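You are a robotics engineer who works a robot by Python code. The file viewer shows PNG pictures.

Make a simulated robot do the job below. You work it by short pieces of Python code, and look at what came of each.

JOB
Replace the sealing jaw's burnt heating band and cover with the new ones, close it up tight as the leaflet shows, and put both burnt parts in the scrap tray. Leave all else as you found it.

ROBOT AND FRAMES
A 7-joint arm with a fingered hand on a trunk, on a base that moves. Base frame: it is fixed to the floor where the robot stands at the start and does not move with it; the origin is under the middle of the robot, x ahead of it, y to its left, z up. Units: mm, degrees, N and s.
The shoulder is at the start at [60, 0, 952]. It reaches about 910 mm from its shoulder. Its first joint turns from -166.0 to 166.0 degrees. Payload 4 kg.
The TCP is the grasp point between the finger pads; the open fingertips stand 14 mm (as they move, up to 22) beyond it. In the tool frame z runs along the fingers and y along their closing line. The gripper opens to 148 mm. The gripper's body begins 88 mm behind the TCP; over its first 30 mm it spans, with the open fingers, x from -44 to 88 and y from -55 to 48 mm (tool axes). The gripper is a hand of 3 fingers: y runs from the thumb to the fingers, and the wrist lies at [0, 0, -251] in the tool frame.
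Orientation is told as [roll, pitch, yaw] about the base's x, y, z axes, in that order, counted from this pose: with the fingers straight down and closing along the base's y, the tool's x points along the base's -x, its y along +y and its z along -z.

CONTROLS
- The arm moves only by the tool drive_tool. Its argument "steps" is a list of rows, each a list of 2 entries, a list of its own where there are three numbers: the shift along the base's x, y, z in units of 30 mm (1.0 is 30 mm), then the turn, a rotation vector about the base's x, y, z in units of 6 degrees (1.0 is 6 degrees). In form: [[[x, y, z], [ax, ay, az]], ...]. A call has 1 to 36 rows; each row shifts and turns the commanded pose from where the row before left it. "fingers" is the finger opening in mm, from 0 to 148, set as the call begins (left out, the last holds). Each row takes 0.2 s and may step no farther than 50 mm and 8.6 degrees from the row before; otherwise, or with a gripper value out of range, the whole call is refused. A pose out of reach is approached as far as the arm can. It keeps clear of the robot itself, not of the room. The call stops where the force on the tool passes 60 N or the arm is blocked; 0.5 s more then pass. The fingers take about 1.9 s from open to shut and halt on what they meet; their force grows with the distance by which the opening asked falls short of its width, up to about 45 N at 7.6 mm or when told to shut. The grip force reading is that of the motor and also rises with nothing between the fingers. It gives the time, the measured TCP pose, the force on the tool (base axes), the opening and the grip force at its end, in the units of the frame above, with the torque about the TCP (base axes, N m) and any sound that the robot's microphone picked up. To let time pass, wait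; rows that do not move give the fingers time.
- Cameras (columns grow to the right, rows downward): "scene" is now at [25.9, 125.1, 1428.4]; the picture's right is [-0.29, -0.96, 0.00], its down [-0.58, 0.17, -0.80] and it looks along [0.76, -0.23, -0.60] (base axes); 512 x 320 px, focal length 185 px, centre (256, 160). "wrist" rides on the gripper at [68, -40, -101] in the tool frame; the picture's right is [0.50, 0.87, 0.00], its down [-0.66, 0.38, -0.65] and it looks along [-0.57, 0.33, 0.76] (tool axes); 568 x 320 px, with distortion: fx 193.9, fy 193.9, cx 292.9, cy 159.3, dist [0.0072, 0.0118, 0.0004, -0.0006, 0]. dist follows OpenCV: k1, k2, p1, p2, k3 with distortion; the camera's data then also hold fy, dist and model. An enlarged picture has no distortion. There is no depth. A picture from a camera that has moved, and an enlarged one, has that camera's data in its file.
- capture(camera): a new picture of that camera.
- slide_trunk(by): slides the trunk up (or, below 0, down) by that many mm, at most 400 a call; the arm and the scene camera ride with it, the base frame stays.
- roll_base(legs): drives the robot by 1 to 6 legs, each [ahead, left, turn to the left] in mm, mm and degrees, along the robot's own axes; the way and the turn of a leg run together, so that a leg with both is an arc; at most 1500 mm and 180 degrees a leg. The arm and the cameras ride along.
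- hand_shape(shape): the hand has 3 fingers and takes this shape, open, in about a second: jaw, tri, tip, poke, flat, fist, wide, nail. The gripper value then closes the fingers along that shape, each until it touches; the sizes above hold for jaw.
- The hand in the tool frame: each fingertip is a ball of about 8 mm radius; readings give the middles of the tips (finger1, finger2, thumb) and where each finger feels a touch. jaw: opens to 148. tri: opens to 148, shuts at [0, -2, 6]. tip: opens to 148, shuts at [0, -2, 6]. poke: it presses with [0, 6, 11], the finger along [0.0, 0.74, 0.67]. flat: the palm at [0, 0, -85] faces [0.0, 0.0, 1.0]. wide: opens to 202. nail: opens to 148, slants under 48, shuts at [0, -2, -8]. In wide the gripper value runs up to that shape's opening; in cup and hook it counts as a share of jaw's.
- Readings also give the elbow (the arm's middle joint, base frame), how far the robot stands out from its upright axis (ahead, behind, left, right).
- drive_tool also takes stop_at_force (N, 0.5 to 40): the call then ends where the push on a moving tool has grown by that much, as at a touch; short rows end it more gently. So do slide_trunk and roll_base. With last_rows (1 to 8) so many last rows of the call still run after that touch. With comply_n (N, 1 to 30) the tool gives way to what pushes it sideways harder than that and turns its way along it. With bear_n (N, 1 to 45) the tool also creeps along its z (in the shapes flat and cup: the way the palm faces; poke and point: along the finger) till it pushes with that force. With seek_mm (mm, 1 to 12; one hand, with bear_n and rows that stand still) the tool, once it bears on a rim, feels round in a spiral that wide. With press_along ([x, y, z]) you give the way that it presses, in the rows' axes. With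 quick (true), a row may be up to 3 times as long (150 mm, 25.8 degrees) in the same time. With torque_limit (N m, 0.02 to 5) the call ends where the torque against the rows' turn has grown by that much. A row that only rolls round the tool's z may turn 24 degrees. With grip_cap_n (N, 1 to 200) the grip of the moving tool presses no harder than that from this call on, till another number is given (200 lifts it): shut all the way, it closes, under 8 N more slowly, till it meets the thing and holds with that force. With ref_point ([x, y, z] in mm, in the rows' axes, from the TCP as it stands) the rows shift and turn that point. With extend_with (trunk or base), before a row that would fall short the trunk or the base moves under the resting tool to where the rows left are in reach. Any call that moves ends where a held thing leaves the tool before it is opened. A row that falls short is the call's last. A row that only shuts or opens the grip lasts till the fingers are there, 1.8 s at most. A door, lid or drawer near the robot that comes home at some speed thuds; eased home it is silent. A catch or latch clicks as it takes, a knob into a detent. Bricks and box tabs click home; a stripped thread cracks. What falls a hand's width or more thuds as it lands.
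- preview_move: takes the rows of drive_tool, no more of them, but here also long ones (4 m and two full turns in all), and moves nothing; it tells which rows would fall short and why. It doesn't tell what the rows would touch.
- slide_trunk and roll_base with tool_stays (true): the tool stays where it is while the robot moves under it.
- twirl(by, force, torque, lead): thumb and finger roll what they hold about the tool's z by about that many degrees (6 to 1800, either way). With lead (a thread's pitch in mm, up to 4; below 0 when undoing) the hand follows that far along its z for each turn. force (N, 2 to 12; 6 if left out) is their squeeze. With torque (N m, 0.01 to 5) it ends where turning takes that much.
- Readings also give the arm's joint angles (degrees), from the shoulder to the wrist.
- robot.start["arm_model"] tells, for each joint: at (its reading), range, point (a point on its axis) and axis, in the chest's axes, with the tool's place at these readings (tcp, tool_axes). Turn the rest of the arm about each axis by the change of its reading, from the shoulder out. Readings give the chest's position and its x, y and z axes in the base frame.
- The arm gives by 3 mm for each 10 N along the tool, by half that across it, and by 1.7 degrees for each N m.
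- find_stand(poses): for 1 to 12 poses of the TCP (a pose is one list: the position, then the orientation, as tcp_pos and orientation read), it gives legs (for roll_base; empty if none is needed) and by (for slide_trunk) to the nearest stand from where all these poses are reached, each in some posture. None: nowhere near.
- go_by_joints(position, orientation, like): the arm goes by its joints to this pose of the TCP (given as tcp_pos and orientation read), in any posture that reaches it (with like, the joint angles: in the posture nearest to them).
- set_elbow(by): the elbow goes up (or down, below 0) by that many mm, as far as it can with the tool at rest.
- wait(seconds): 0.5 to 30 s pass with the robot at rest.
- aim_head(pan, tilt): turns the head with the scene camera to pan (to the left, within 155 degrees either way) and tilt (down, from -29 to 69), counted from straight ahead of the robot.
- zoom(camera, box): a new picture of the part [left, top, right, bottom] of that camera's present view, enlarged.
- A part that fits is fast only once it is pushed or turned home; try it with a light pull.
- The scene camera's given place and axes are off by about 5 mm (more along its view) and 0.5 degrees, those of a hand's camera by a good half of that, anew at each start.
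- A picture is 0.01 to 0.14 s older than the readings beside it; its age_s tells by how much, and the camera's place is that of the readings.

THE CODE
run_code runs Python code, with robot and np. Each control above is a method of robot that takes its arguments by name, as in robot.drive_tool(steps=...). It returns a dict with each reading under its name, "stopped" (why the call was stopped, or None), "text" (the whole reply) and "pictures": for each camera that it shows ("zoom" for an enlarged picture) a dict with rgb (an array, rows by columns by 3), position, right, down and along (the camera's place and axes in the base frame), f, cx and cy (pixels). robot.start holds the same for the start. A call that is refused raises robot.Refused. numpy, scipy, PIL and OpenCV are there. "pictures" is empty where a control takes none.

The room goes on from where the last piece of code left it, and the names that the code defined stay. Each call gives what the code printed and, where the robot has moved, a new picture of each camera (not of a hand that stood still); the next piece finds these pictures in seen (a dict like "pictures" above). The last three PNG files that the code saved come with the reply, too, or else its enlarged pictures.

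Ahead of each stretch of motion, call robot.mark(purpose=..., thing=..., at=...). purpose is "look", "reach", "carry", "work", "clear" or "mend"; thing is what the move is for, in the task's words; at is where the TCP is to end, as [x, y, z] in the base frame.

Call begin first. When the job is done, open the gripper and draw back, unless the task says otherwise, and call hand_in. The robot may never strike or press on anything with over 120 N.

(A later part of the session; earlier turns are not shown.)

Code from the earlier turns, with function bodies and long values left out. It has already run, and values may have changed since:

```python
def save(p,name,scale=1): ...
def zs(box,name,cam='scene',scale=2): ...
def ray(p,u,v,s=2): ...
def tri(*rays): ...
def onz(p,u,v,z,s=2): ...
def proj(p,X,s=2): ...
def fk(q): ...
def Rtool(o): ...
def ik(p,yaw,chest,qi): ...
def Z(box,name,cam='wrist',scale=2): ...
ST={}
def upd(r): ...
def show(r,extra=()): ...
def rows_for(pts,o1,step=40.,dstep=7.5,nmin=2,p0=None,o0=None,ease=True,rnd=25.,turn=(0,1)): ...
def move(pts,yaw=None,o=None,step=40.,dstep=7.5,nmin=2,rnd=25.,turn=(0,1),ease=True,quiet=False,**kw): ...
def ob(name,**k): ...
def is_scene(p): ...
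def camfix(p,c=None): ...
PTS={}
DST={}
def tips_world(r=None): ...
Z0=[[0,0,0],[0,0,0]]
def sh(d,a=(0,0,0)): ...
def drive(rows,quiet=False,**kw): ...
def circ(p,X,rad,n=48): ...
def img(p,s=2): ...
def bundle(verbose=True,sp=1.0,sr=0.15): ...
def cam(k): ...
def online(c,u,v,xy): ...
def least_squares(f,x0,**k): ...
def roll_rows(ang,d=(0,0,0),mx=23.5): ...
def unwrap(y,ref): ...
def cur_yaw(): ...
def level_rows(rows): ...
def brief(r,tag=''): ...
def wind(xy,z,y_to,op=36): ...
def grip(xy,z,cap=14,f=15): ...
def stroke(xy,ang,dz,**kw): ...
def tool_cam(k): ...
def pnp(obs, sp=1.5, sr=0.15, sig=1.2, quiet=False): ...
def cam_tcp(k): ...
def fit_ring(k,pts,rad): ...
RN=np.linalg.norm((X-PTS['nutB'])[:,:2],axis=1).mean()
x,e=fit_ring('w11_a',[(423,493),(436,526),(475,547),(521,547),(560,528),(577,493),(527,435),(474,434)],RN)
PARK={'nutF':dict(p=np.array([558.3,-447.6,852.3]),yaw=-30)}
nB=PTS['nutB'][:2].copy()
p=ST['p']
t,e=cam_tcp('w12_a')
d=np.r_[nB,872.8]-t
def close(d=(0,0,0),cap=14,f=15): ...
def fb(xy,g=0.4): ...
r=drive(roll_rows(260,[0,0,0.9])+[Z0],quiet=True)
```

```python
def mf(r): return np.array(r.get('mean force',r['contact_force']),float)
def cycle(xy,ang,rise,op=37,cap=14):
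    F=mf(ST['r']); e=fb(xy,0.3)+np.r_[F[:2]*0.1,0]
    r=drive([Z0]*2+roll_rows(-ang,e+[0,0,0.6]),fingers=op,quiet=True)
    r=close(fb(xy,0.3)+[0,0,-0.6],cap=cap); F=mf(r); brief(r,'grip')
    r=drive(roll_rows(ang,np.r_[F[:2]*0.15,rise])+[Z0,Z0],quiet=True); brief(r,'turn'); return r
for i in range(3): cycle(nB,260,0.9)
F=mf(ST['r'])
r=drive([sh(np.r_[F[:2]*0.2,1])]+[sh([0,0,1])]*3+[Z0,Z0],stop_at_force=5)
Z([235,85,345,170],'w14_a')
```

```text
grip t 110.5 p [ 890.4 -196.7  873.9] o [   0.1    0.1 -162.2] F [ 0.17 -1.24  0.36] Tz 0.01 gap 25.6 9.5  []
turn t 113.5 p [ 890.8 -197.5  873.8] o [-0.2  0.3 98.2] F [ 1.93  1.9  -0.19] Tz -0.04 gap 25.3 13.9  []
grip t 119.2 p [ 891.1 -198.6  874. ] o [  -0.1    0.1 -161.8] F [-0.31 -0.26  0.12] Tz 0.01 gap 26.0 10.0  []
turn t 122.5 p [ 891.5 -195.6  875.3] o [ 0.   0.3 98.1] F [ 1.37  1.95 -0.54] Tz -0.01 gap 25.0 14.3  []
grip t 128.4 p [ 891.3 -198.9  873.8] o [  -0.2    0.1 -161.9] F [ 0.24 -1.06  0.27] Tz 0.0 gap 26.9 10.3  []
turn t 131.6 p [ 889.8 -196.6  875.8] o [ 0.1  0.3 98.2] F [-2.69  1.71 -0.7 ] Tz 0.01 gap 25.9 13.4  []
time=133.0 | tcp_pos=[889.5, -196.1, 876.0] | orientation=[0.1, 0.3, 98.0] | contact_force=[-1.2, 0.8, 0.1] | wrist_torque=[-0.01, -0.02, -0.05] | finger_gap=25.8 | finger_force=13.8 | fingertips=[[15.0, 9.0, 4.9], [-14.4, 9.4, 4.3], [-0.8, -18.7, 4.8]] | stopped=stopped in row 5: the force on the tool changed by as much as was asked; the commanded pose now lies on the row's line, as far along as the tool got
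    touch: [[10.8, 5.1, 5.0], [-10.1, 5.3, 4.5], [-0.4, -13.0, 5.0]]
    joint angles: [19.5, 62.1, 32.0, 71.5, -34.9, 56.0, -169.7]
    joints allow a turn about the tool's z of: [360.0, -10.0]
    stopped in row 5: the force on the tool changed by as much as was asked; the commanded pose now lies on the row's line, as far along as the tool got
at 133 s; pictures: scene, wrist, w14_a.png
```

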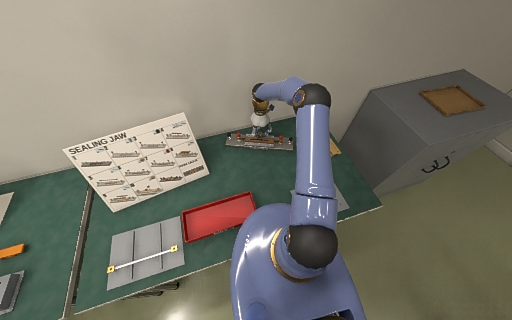

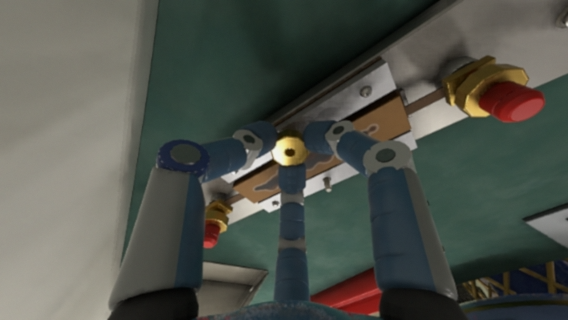

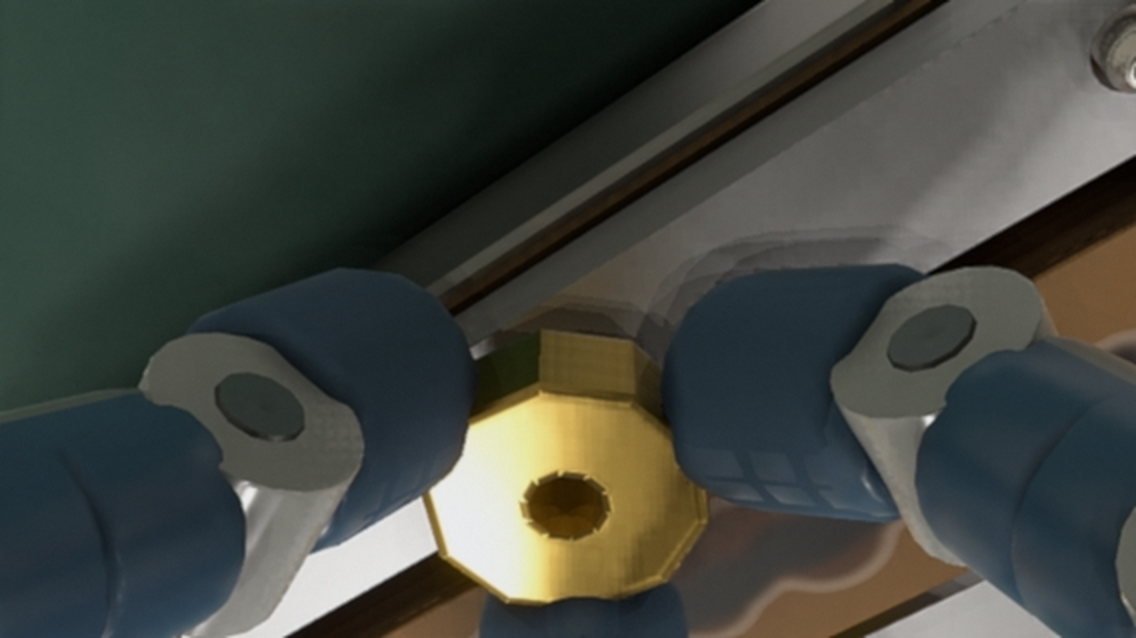

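```python
nB2=np.array([890.7,-197.5])
cycle(nB2,255,0.9)
F=mf(ST['r'])
r=drive([sh(np.r_[F[:2]*0.2,1])]+[sh([0,0,1])]*3+[Z0,Z0],stop_at_force=5)
Z([235,85,345,170],'w15_a'); Z([300,50,440,140],'w15_b'); Z([240,160,360,230],'w15_c')
```

```text
grip t 138.7 p [ 890.7 -199.4  876.6] o [   0.     0.5 -156.7] F [1.19 0.54 0.03] Tz 0.06 gap 25.6 10.0  []
turn t 141.6 p [ 891.1 -196.2  876.9] o [-0.2  0.5 98.3] F [2.12 2.12 0.15] Tz -0.02 gap 24.4 13.5  []
time=143.0 | tcp_pos=[891.3, -196.3, 877.4] | orientation=[-0.3, 0.3, 98.8] | contact_force=[2.7, 2.4, -2.0] | wrist_torque=[-0.03, 0.0, -0.01] | finger_gap=23.7 | finger_force=13.9 | fingertips=[[17.5, 9.4, 4.9], [-12.4, 7.3, 4.8], [-0.1, -16.7, 5.2]] | stopped=stopped in row 4: the force on the tool changed by as much as was asked; the commanded pose now lies on the row's line, as far along as the tool got
    touch: [[12.9, 6.4, 5.1], [-7.9, 5.5, 4.6], [2.5, -11.3, 4.5]]
    joint angles: [19.8, 61.9, 32.8, 71.8, -35.6, 55.9, -169.8]
    joints allow a turn about the tool's z of: [360.0, -10.0]
    stopped in row 4: the force on the tool changed by as much as was asked; the commanded pose now lies on the row's line, as far along as the tool got
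at 143 s; pictures: scene, wrist, w15_a.png, w15_b.png, w15_c.png
```

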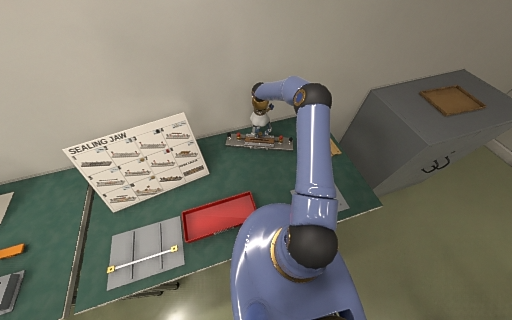

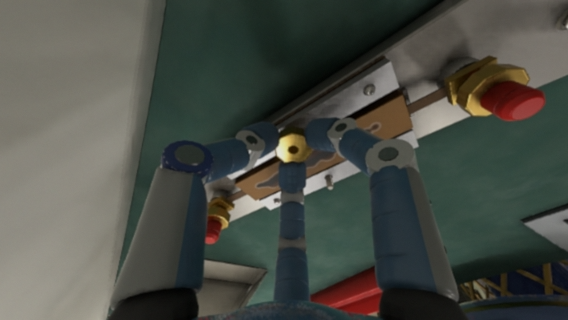

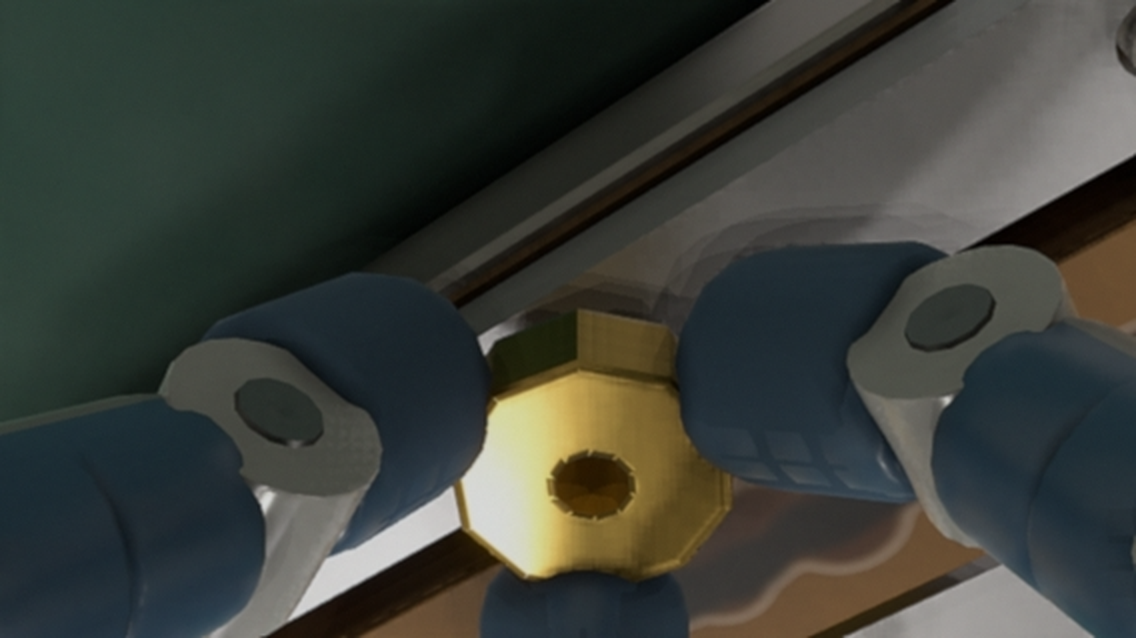

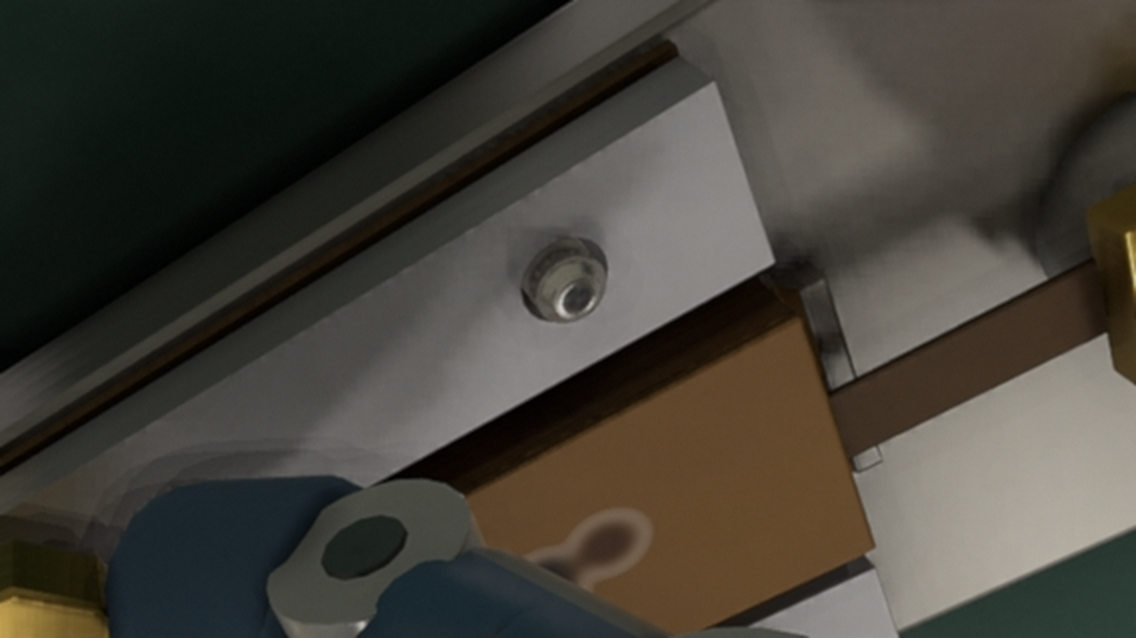

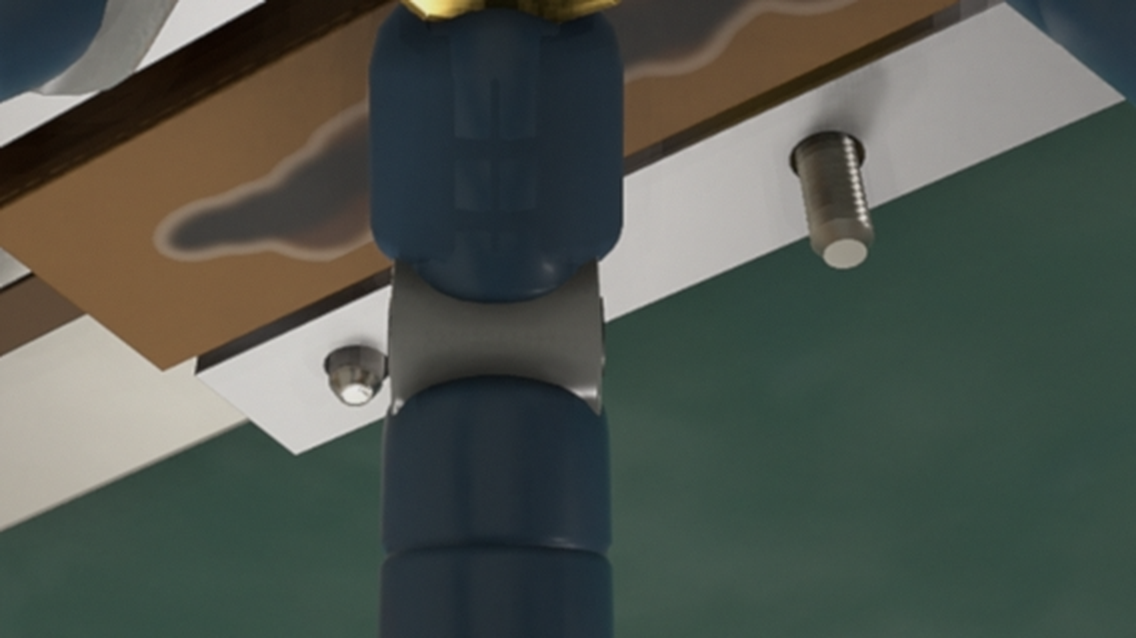

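```python
pnp([('w15_b',(578,298),'pinBR'),('w15_c',(356,395),'pinFL'),('w15_b',(716,83),'barB_Rout')],sp=3,sr=0.4)
print(cam_tcp('w15_a'),online(cam('w15_a'),591,485,PTS['nutB']),online(cam('w15_c'),845,253,PTS['nutF']))
s=Z([218,115,303,168],'s_jaw2',cam='scene')
print([(n,proj(cam('s_jaw'),PTS[n]).round()) for n in ('baseFL','baseFR')])
```

```text
pose fix [0.01 1.02 1.85] [-0.4   0.05  0.46] res [-2.33  0.09  0.5   0.03  1.79 -0.08]
(array([ 892.05, -196.97,  878.73]), array([-0.17,  0.83, 99.23])) [ 892.36 -198.57  874.16] [ 838.24 -182.32  866.63]
[('baseFL', array([ 92., 358.])), ('baseFR', array([903., 417.]))]
at 143 s; pictures: s_jaw2.png
```

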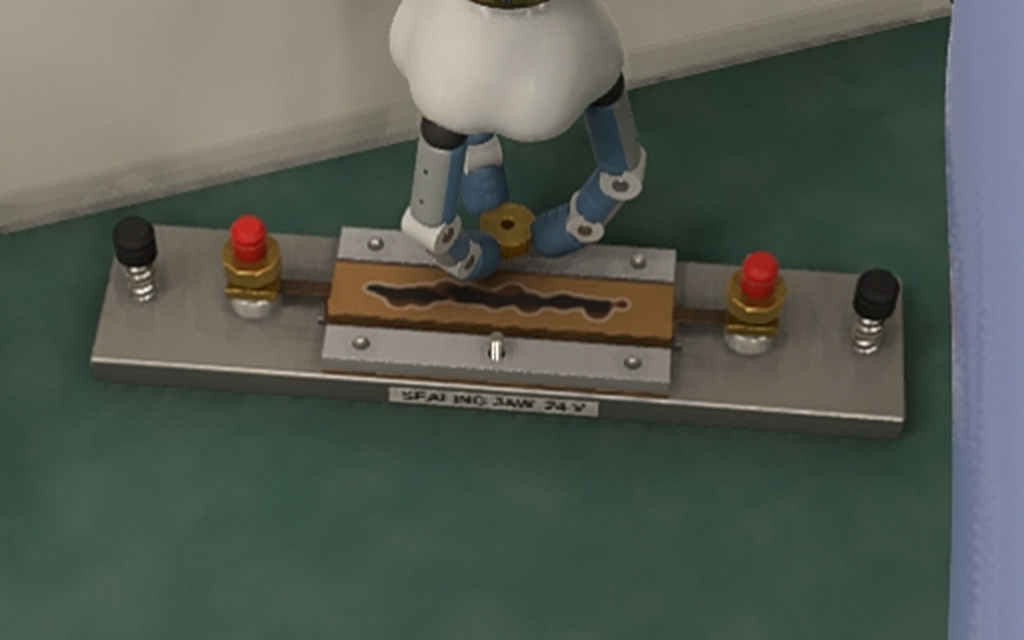

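```python
F=mf(ST['r'])
r=drive([Z0]*2+roll_rows(-250,[0.5,0.3,-0.5]),fingers=37,quiet=True)
r=close([0,0,-0.5]); F=mf(r); brief(r,'grip')
r=drive(roll_rows(220,np.r_[F[:2]*0.15,0.7])+[Z0,Z0],quiet=True); brief(r,'turn')
F=mf(ST['r'])
r=drive([sh(np.r_[F[:2]*0.25,1])]+[sh([0,0,1])]*3+[sh([0,0,2])]*3,stop_at_force=5)
Z([235,85,345,170],'w16_a')
```

```text
grip t 149.2 p [ 890.7 -197.5  878. ] o [   0.     0.4 -151.7] F [ 0.89 -1.58  0.37] Tz -0.04 gap 23.6 12.1  []
turn t 152.3 p [ 891.6 -196.9  879.2] o [ 0.   0.1 68.4] F [ 1.26 -0.87 -0.3 ] Tz -0.01 gap 23.5 13.9  []
time=154.0 | tcp_pos=[891.0, -197.6, 889.5] | orientation=[0.1, 0.2, 68.3] | contact_force=[-0.1, 0.2, -0.8] | wrist_torque=[-0.02, 0.02, 0.01] | finger_gap=23.6 | finger_force=14.2 | fingertips=[[16.4, 7.7, 5.4], [-14.4, 7.9, 4.8], [-0.1, -18.4, 5.4]] | stopped=None
    touch: [[12.2, 4.9, 4.9], [-11.3, 5.3, 4.7], [-0.2, -11.8, 4.8]]
    joint angles: [17.3, 59.7, 27.8, 71.3, -29.3, 55.9, -143.0]
    joints allow a turn about the tool's z of: [360.0, -40.0]
at 154 s; pictures: scene, wrist, w16_a.png
```

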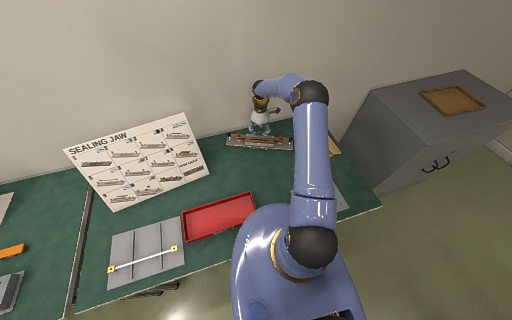

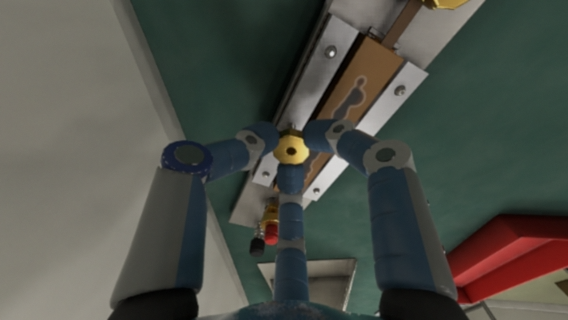

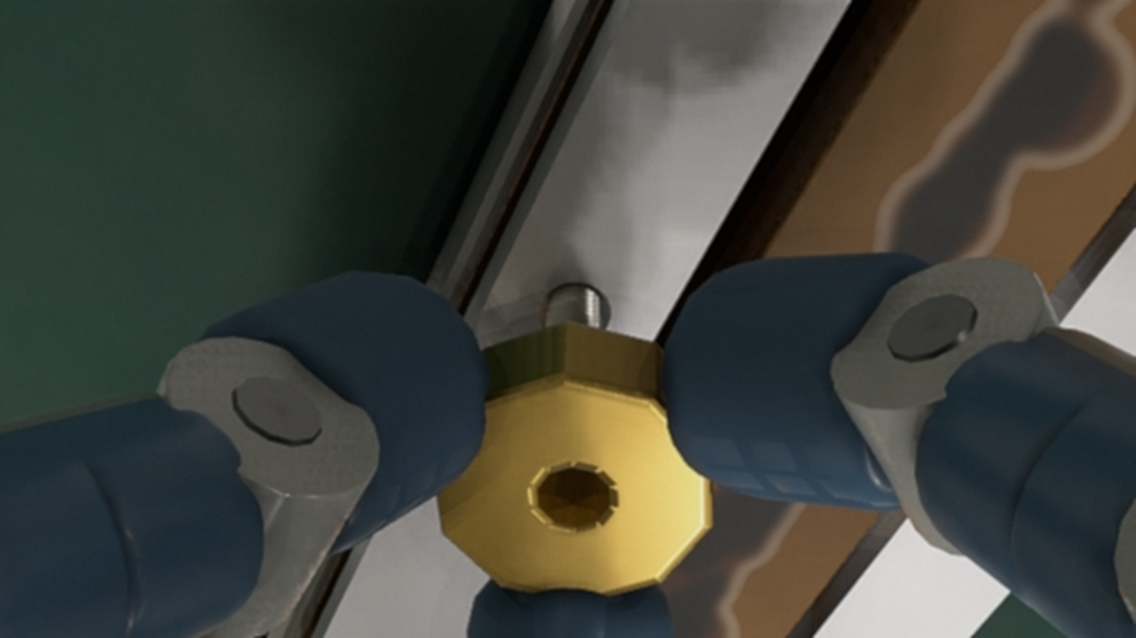

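```python
pg=PTS['peg1']
robot.mark(purpose='carry',thing='back clamp nut',at=[pg[0],pg[1],853])
p=ST['p']
r=move([[p[0]-2,p[1]-2,930],[pg[0]+10,pg[1]+5,915],[pg[0],pg[1],871]],yaw=0,rnd=35)
Z([250,110,340,180],'w17_b'); Z([170,10,440,160],'w17_c')
```

```text
time=157.4 | tcp_pos=[546.1, -346.7, 871.8] | orientation=[0.0, 0.1, 0.0] | contact_force=[-0.5, -0.5, -1.4] | wrist_torque=[0.01, -0.03, 0.01] | finger_gap=23.6 | finger_force=13.9 | fingertips=[[16.4, 7.7, 5.4], [-15.7, 7.5, 4.9], [0.2, -16.6, 5.1]] | stopped=None
    touch: [[11.6, 5.1, 5.0], [-11.0, 5.3, 5.7], [-0.7, -12.4, 4.9]]
    joint angles: [42.5, 28.2, 7.4, 141.3, -18.8, 11.3, -107.3]
    joints allow a turn about the tool's z of: [360.0, -110.0]
at 157 s; pictures: scene, wrist, w17_b.png, w17_c.png
```

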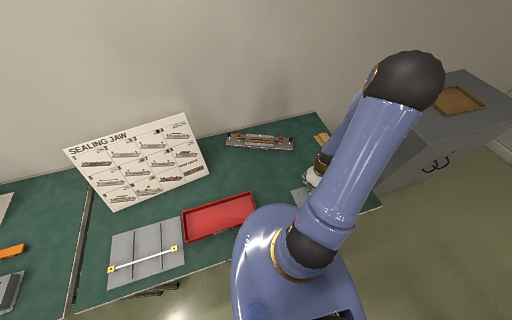

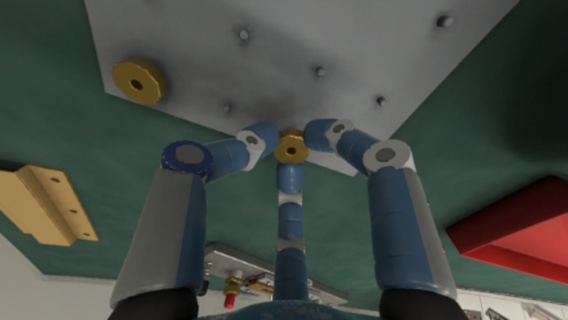

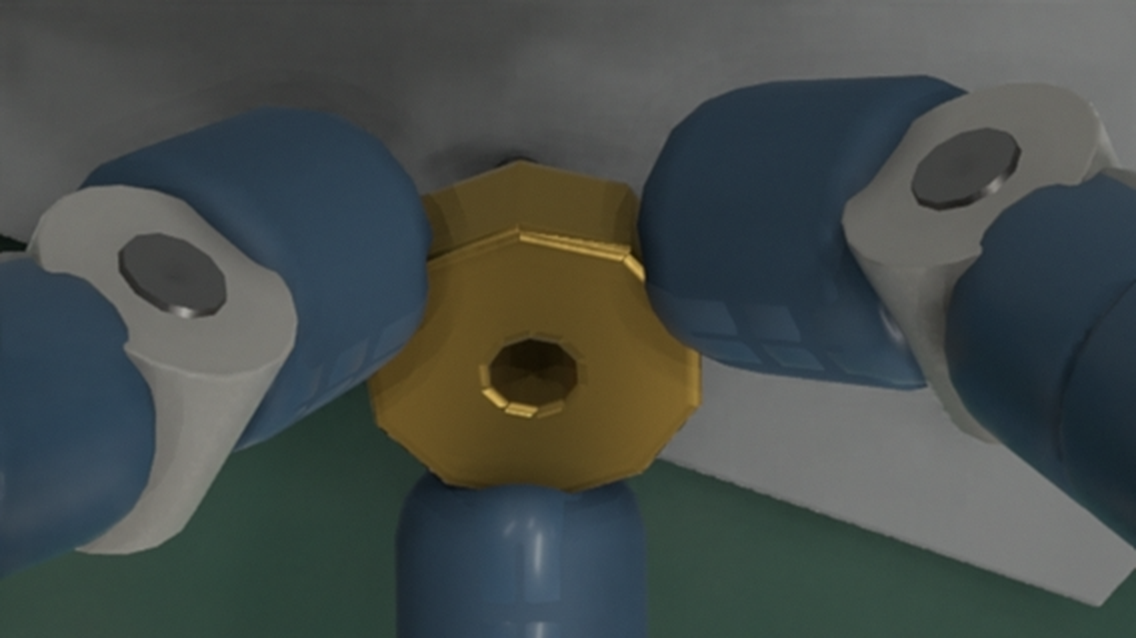

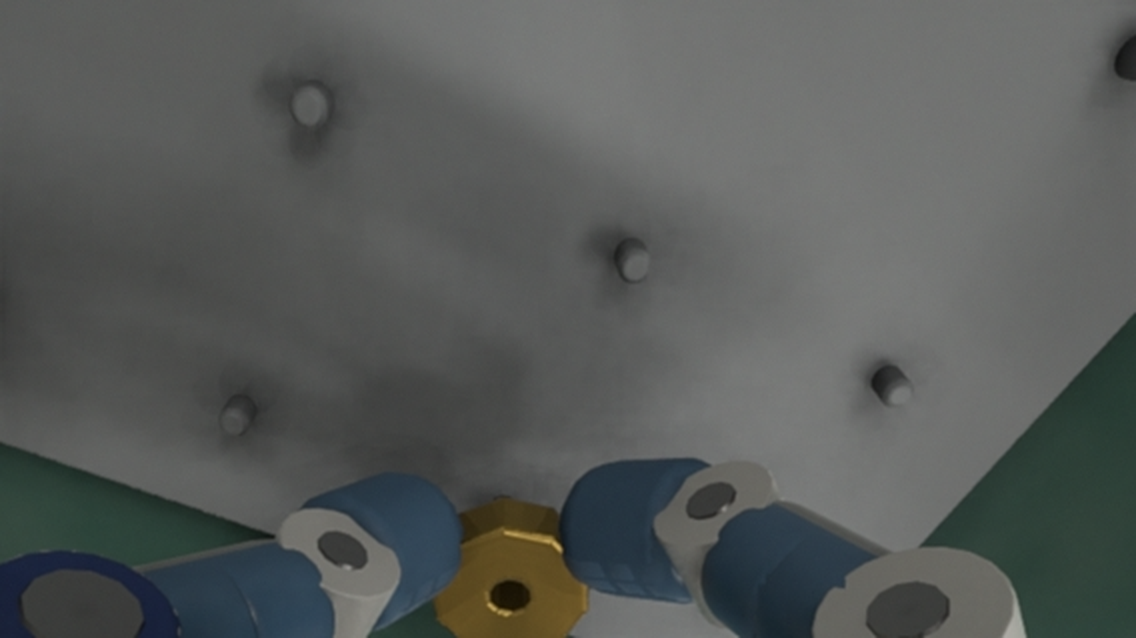

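```python
ob('peg6',w17_c=(308,106)); ob('peg5',w17_c=(634,268)); ob('peg4',w17_c=(899,394)); ob('peg2',w17_c=(233,423)); ob('plBL',w17_b=(1100,606))
bundle(False)
x,e=fit_ring('w17_b',[(518,225),(636,247),(702,405),(649,471),(549,497),(444,485),(378,425),(366,376)][:4]+[(444,485),(378,425)],RN); print(x,e)
c=cam('w17_b')
for z in (x[2]+0.6,x[2]+1.6): print(onz(c,533,373,z))
print(cam_tcp('w17_b'),PTS['peg1'])
Z([100,50,180,110],'w17_n')
```

```text
cal {'w': array([ 1.3 , -3.97,  1.58,  0.04, -0.15,  0.28]), 's': array([-1.16,  3.76, -2.36, -0.41,  0.08, -0.03])} sd [0.6  0.45 0.39 0.08 0.1  0.1 ] rms 0.8011171283019802
s_jaw [ 0.24  0.14 -0.23] [ 0.02 -0.01 -0.02]
w0_jaw [ 0.75 -0.02  0.01] [-0.   -0.02 -0.03]
w1_a [ 0.15  0.69 -0.01] [-0.03  0.06 -0.  ]
s_cov [-0.09  0.08  0.01] [ 0.02  0.   -0.  ]
pw1 [0.51 0.26 0.37] [ 0.04  0.06 -0.02]
ps1 [-0.7   0.05  0.06] [0.03 0.04 0.  ]
pa [ 0.3  -0.14 -0.12] [-0.06  0.    0.03]
w2_a [-0.03 -0.58  0.6 ] [-0.1  -0.07 -0.05]
w5_wall [0.2  0.52 1.35] [0.07 0.05 0.1 ]
w8_b [-0.34 -0.13 -0.66] [-0.08 -0.02 -0.03]
w10_b [-0.34 -0.37 -0.84] [-0.05  0.02 -0.1 ]
w17_b [-0.66 -0.5  -0.53] [ 0.04 -0.06  0.05]
[]
[ 544.88 -348.04  867.29] [-0.05  0.15 -0.15  0.03  0.16 -0.14]
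[ 544.56 -348.36  867.89]
[ 543.88 -348.74  868.89]
(array([ 545.29, -347.34,  871.41]), array([-0.09,  0.17, -0.07])) [ 549.1  -347.36  840.46]
at 157 s; pictures: w17_n.png
```

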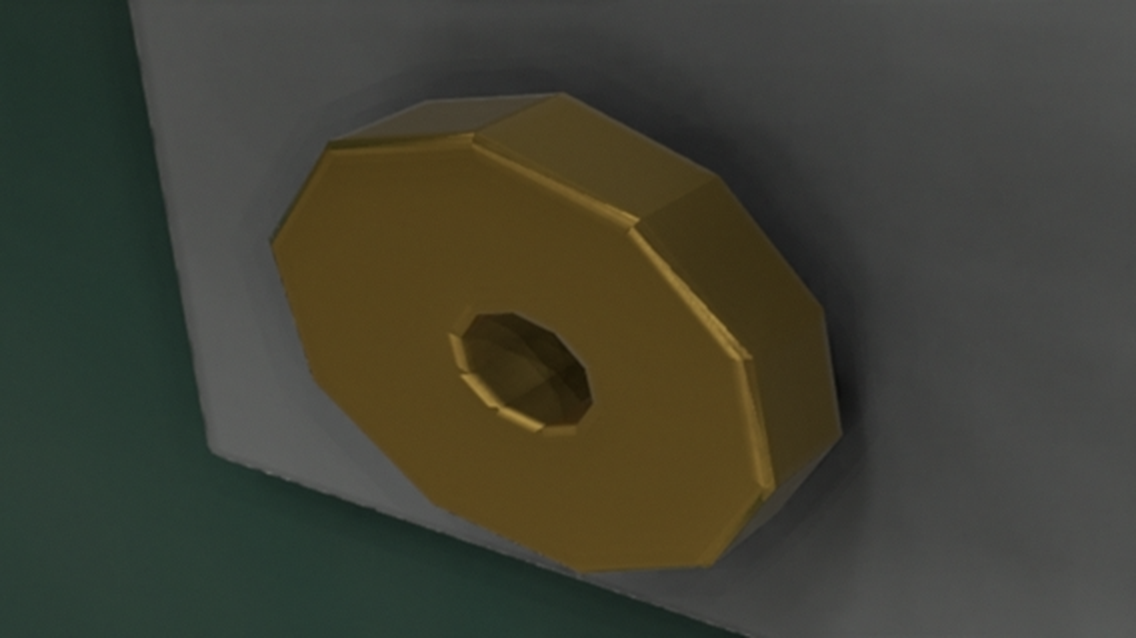

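```python
print(onz(cam('w17_n') if DST.setdefault('w17_n',DST['w17_b']) is not None else 0,519,372,850.4))
r=drive([sh([4.1,0.8,-3]),sh([0,0,-4])]+[sh([0,0,-1.5])]*8+[Z0,Z0],stop_at_force=3)
Z([190,20,440,180],'w18_a')
```

```text
[ 558.76 -447.61  850.4 ]
time=159.2 | tcp_pos=[551.7, -347.0, 861.8] | orientation=[-0.1, 0.1, 0.0] | contact_force=[-0.1, -0.2, -0.3] | wrist_torque=[-0.01, 0.01, 0.02] | finger_gap=23.7 | finger_force=13.7 | fingertips=[[16.8, 8.2, 5.2], [-15.5, 7.9, 5.3], [0.2, -16.6, 5.1]] | stopped=stopped in row 7: the force on the tool changed by as much as was asked; the commanded pose now lies on the row's line, as far along as the tool got
    touch: [[13.2, 5.5, 5.1], [-10.2, 5.9, 4.3], [0.3, -11.2, 5.2]]
    joint angles: [40.5, 30.6, 6.1, 140.0, -19.3, 10.0, -106.0]
    joints allow a turn about the tool's z of: [360.0, -120.0]
    stopped in row 7: the force on the tool changed by as much as was asked; the commanded pose now lies on the row's line, as far along as the tool got
at 159 s; pictures: scene, wrist, w18_a.png
```

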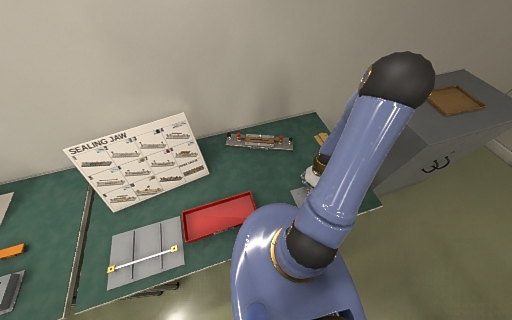

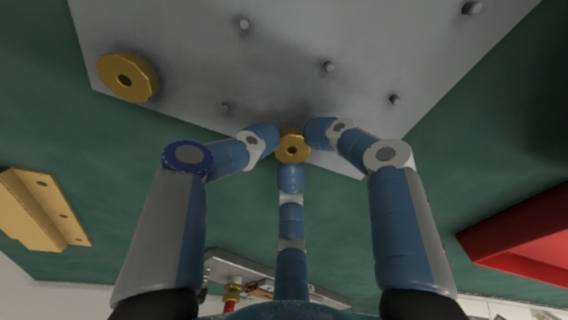

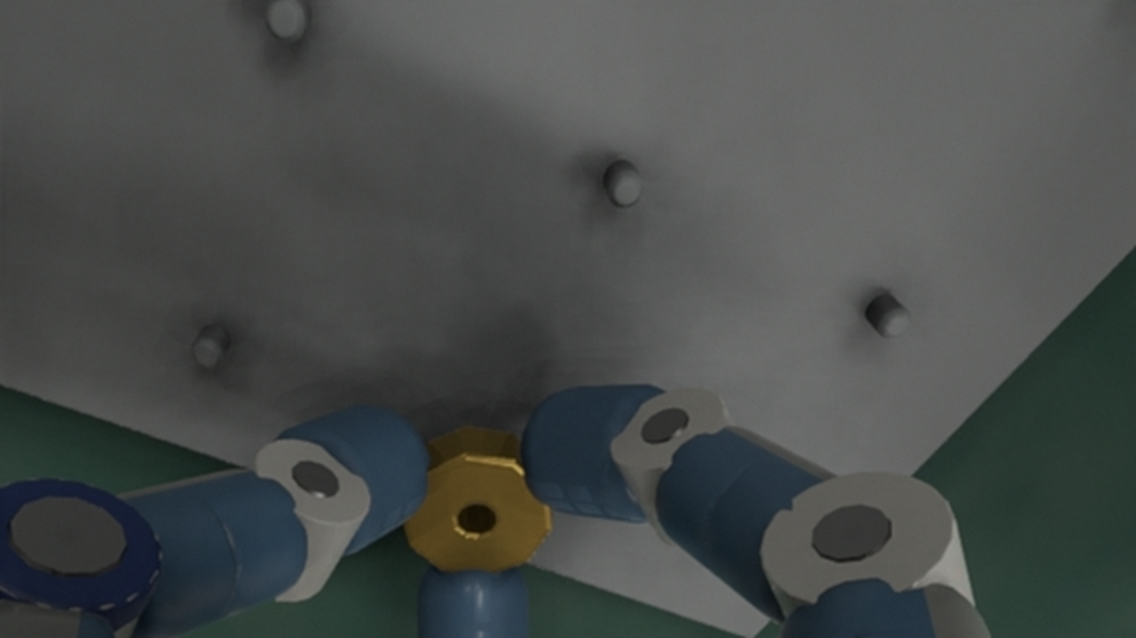

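```python
pnp([('w18_a',(284,18),'peg6'),('w18_a',(626,191),'peg5'),('w18_a',(897,323),'peg4'),('w18_a',(206,354),'peg2')])
t,e=cam_tcp('w18_a'); print(t,e)
x,e=fit_ring('w18_a',[(466,451),(517,461),(552,514),(549,535),(417,546),(404,522)],RN); print(x,e)
print(onz(cam('w18_a'),476,518,t[2]-3.5),onz(cam('w18_a'),476,518,x[2]+0.6),PTS['peg1'])
```

```text
pose fix [-0.64 -0.77 -0.45] [-0.02  0.    0.  ] res [ 0.12  0.08 -0.09 -0.94 -0.15  0.48  0.07  0.38]
[ 552.   -347.21  860.7 ] [-0.18  0.19 -0.11]
[ 552.86 -346.52  852.54] [ 0.2  -0.16 -0.24  0.28 -0.06 -0.04]
[ 550.42 -348.26  857.2 ] [ 553.18 -346.73  853.14] [ 549.1  -347.36  840.46]
at 159 s; pictures: none, as the robot has not moved
```

```python
r=drive([sh([-1.8,0.7,0]),Z0]+[sh([0,0,-1.2])]*6+[Z0,Z0],stop_at_force=3)
Z([190,20,440,180],'w19_a')
```

```text
time=161.4 | tcp_pos=[551.5, -347.3, 854.3] | orientation=[-0.1, 0.1, 0.1] | contact_force=[-0.8, -0.4, 2.2] | wrist_torque=[0.02, -0.01, 0.0] | finger_gap=23.7 | finger_force=14.3 | fingertips=[[17.3, 7.0, 6.3], [-15.5, 7.9, 5.3], [0.2, -16.6, 5.1]] | stopped=None
    mean force: [-0.3, -0.47, 2.08]
    touch: [[13.1, 5.0, 5.4], [-10.0, 6.9, 4.7], [-0.6, -11.4, 4.6]]
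    joint angles: [39.5, 32.0, 5.0, 140.1, -19.7, 8.5, -105.5]
    joints allow a turn about the tool's z of: [360.0, -120.0]
at 161 s; pictures: scene, wrist, w19_a.png
```

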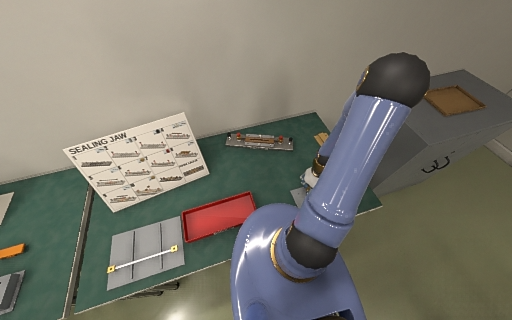

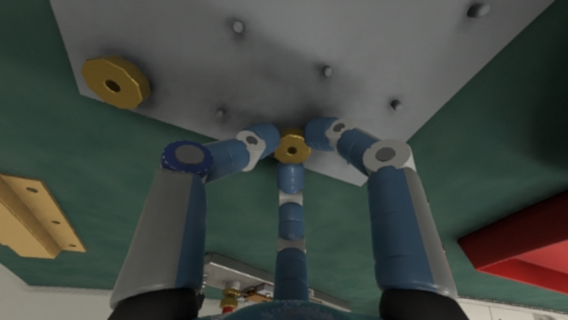

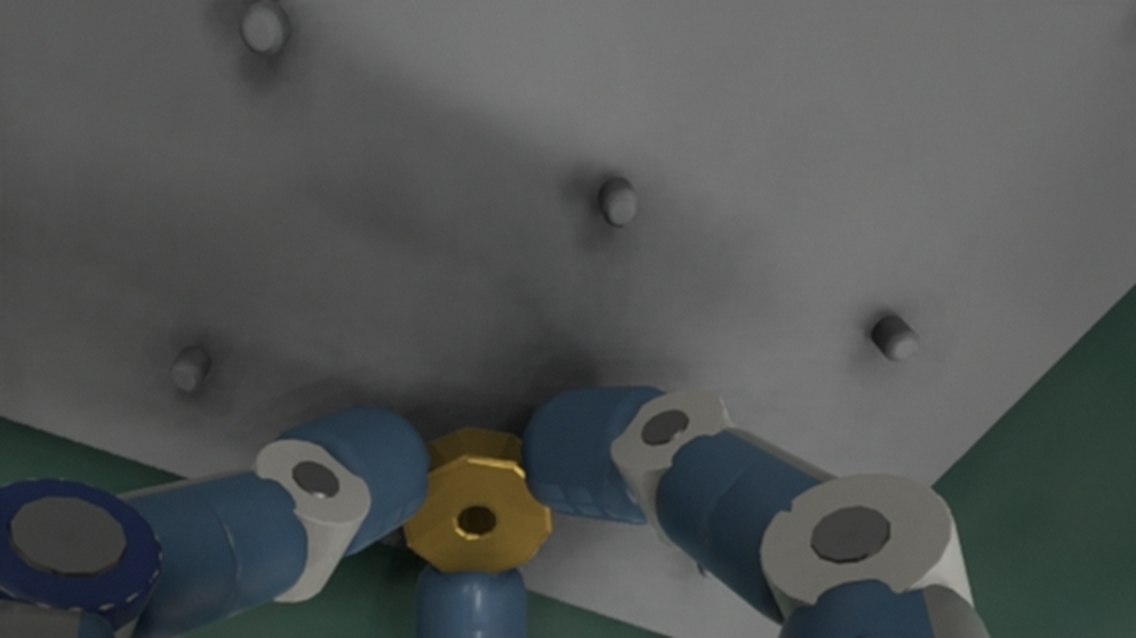

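```python
PARK['nutB']=dict(p=np.array([550.3,-346.8,854.0]),yaw=0)
robot.mark(purpose='clear',thing='back clamp nut',at=[550,-347,900])
r=drive([sh([0,0,0.3]),Z0,Z0,sh([0,0,4]),sh([0,0,10]),sh([0,0,16]),sh([0,0,14])],fingers=38,quiet=True); brief(r)
robot.mark(purpose='reach',thing='front clamp bar',at=[838,-182,900])
r=upd(robot.hand_shape(shape='nail')); show(r)
```

```text
t 164.2 p [ 550.5 -346.1  896.4] o [-0.1  0.1  0. ] F [ 0.5 -0.2  0.2] Tz 0.0 gap 36.8 0.1  []
time=165.1 | tcp_pos=[550.5, -346.1, 896.2] | orientation=[0.0, 0.1, 0.0] | contact_force=[1.1, -1.0, -0.8] | wrist_torque=[-0.01, -0.01, -0.02] | finger_gap=143.0 | finger_force=0.1 | fingertips=[[69.8, 40.9, 5.6], [-70.1, 41.4, 7.4], [-0.2, -81.9, 7.0]] | stopped=None
    joint angles: [45.6, 23.7, 11.7, 140.8, -17.1, 16.6, -108.2]
at 165 s; pictures: scene, wrist
```

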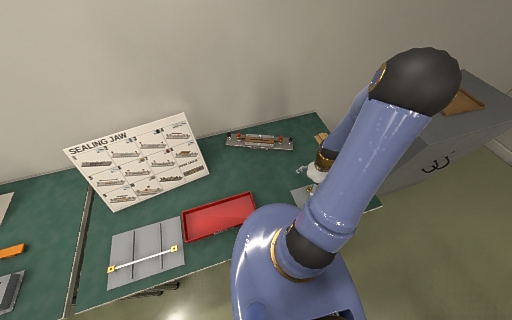

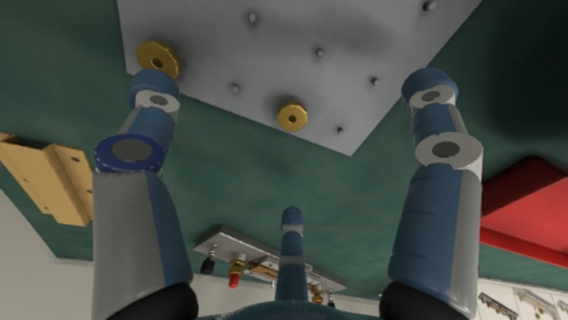

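```python
Z([385,55,505,175],'w20_f1'); Z([255,195,330,260],'w20_f2')
Z([290,140,350,190],'s_hand',cam='scene')
```

```text
at 165 s; pictures: w20_f1.png, w20_f2.png, s_hand.png
```

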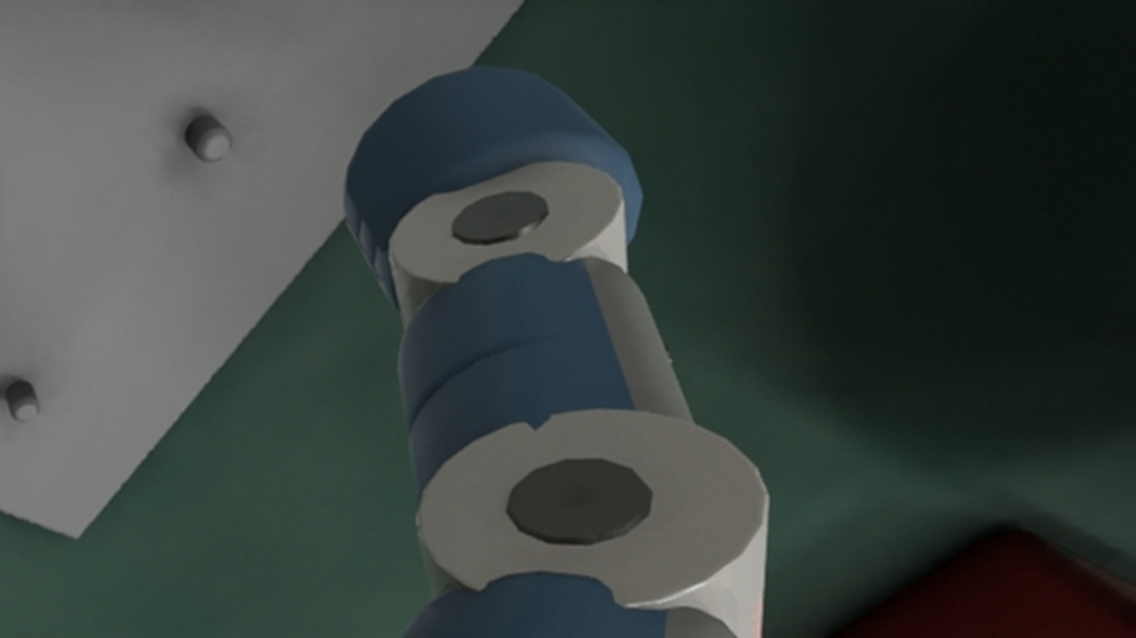

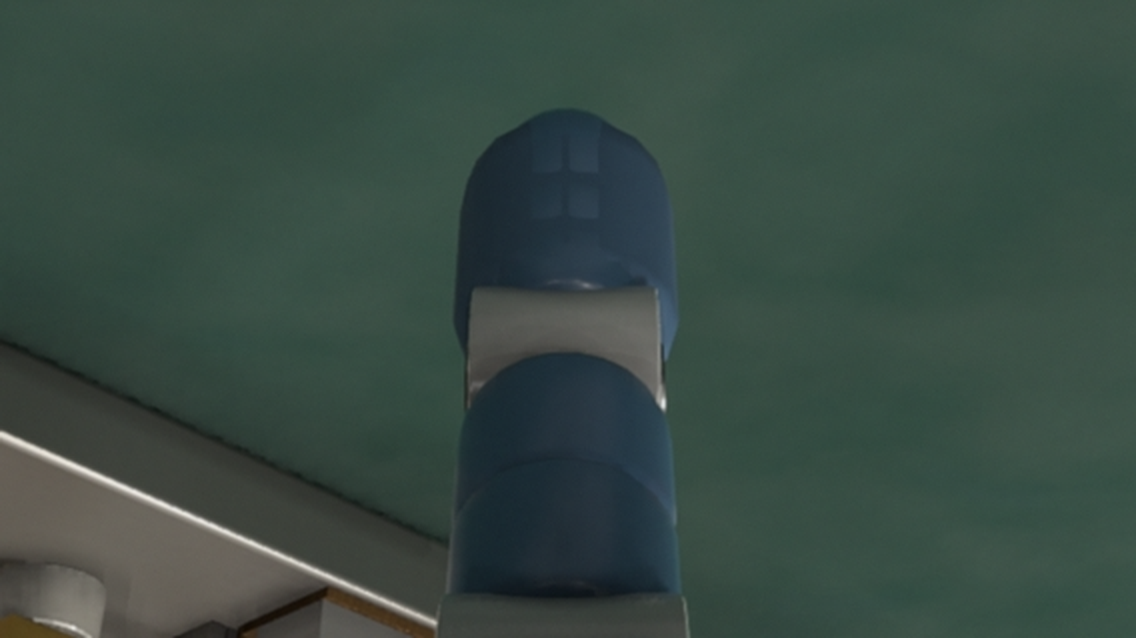

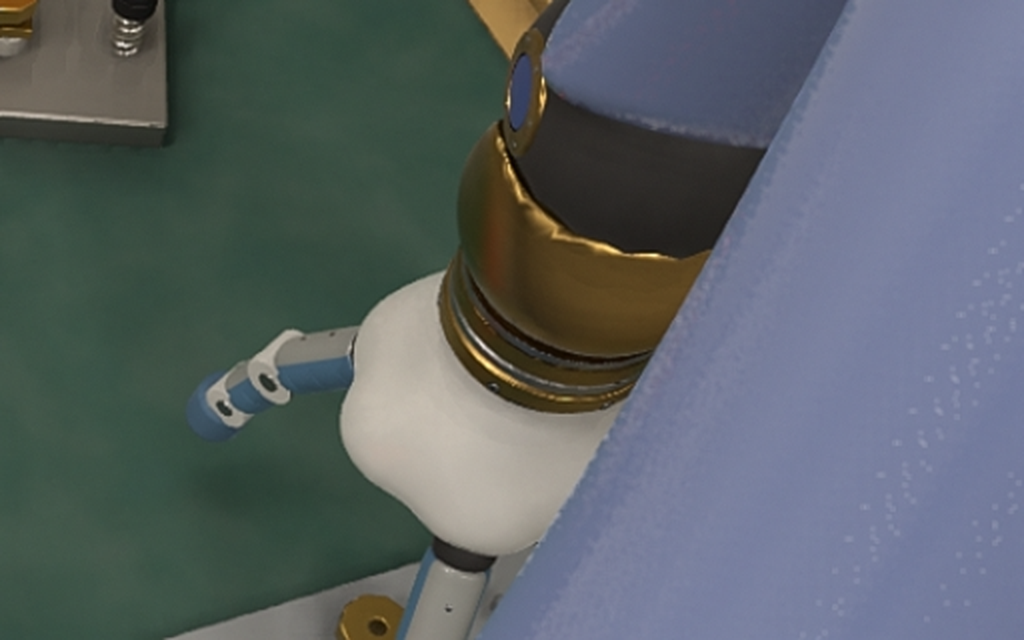

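```python
JC=(PTS['pinFL']+PTS['pinBL']+PTS['pinFR']+PTS['pinBR'])/4
U=(PTS['pinFL']+PTS['pinBL']-PTS['pinFR']-PTS['pinBR']); U[2]=0; U/=np.linalg.norm(U); V=np.array([U[1],-U[0],0])
def J(u,v,z): return np.r_[(JC+u*U+v*V)[:2],z]
def toJ(p): d=np.array(p)-JC; return np.array([d@U,d@V,p[2]])
YJ=np.degrees(np.arctan2(U[1],U[0])); print(JC,U,V,YJ)
for k in PTS:
    if not k.startswith(('peg','pl','cov')): print(k,toJ(PTS[k]),end='; ')
print()
tg=J(0,-28+5.7,897)
r=move([[640,-300,935],[tg[0]-10,tg[1]-8,930],tg],yaw=YJ,rnd=40,fingers=34)
Z([215,80,375,200],'w21_a'); Z([225,105,305,170],'w21_t')
```

```text
[ 865.01 -190.72  858.11] [0.3  0.96 0.  ] [ 0.96 -0.3   0.  ] 72.76470538403507
nutF [  0.08 -28.11 871.08]; nutB [ -0.06  27.93 870.72]; pinFL [ 57.85 -28.33 858.29]; pinBL [ 57.96  28.33 857.53]; pinFR [-58.06 -28.19 858.61]; pinBR [-57.75  28.19 858.  ]; baseFR [-173.74  -39.08  844.5 ]; baseBR [-174.17   39.2   844.87]; baseFL [173.58 -39.57 844.17]; baseFRbot [-174.96  -37.9   829.95]; barF_Lout [ 73.75 -37.25 854.8 ]; barB_Lout [ 74.01  36.93 854.41]; barB_Rout [-74.03  37.27 854.65]; barF_Rout [-73.8  -36.77 855.03]; hat_BL [ 73.68  13.92 857.56]; hat_FL [ 73.82 -15.06 857.14]; hat_BR [-75.19  13.47 857.91]; hat_FR [-73.08 -14.13 857.66]; capL [108.11   0.27 892.71]; capR [-107.39    0.11  893.98]; barF_Lin [ 73.83 -19.45 855.19]; barB_Lin [ 73.85  18.64 854.98]; barF_Rin [-73.8  -18.88 854.83]; 
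time=168.1 | tcp_pos=[845.4, -183.4, 898.5] | orientation=[0.1, -0.2, 72.6] | contact_force=[0.4, -0.8, 0.5] | wrist_torque=[0.01, 0.06, 0.01] | finger_gap=33.6 | finger_force=0.0 | fingertips=[[21.4, 12.9, -8.2], [-21.4, 12.2, -8.3], [-0.1, -25.3, -7.4]] | stopped=None
    joint angles: [20.8, 52.9, 31.4, 86.1, -32.6, 50.2, -140.9]
    joints allow a turn about the tool's z of: [360.0, -50.0]
at 168 s; pictures: scene, wrist, w21_a.png, w21_t.png
```

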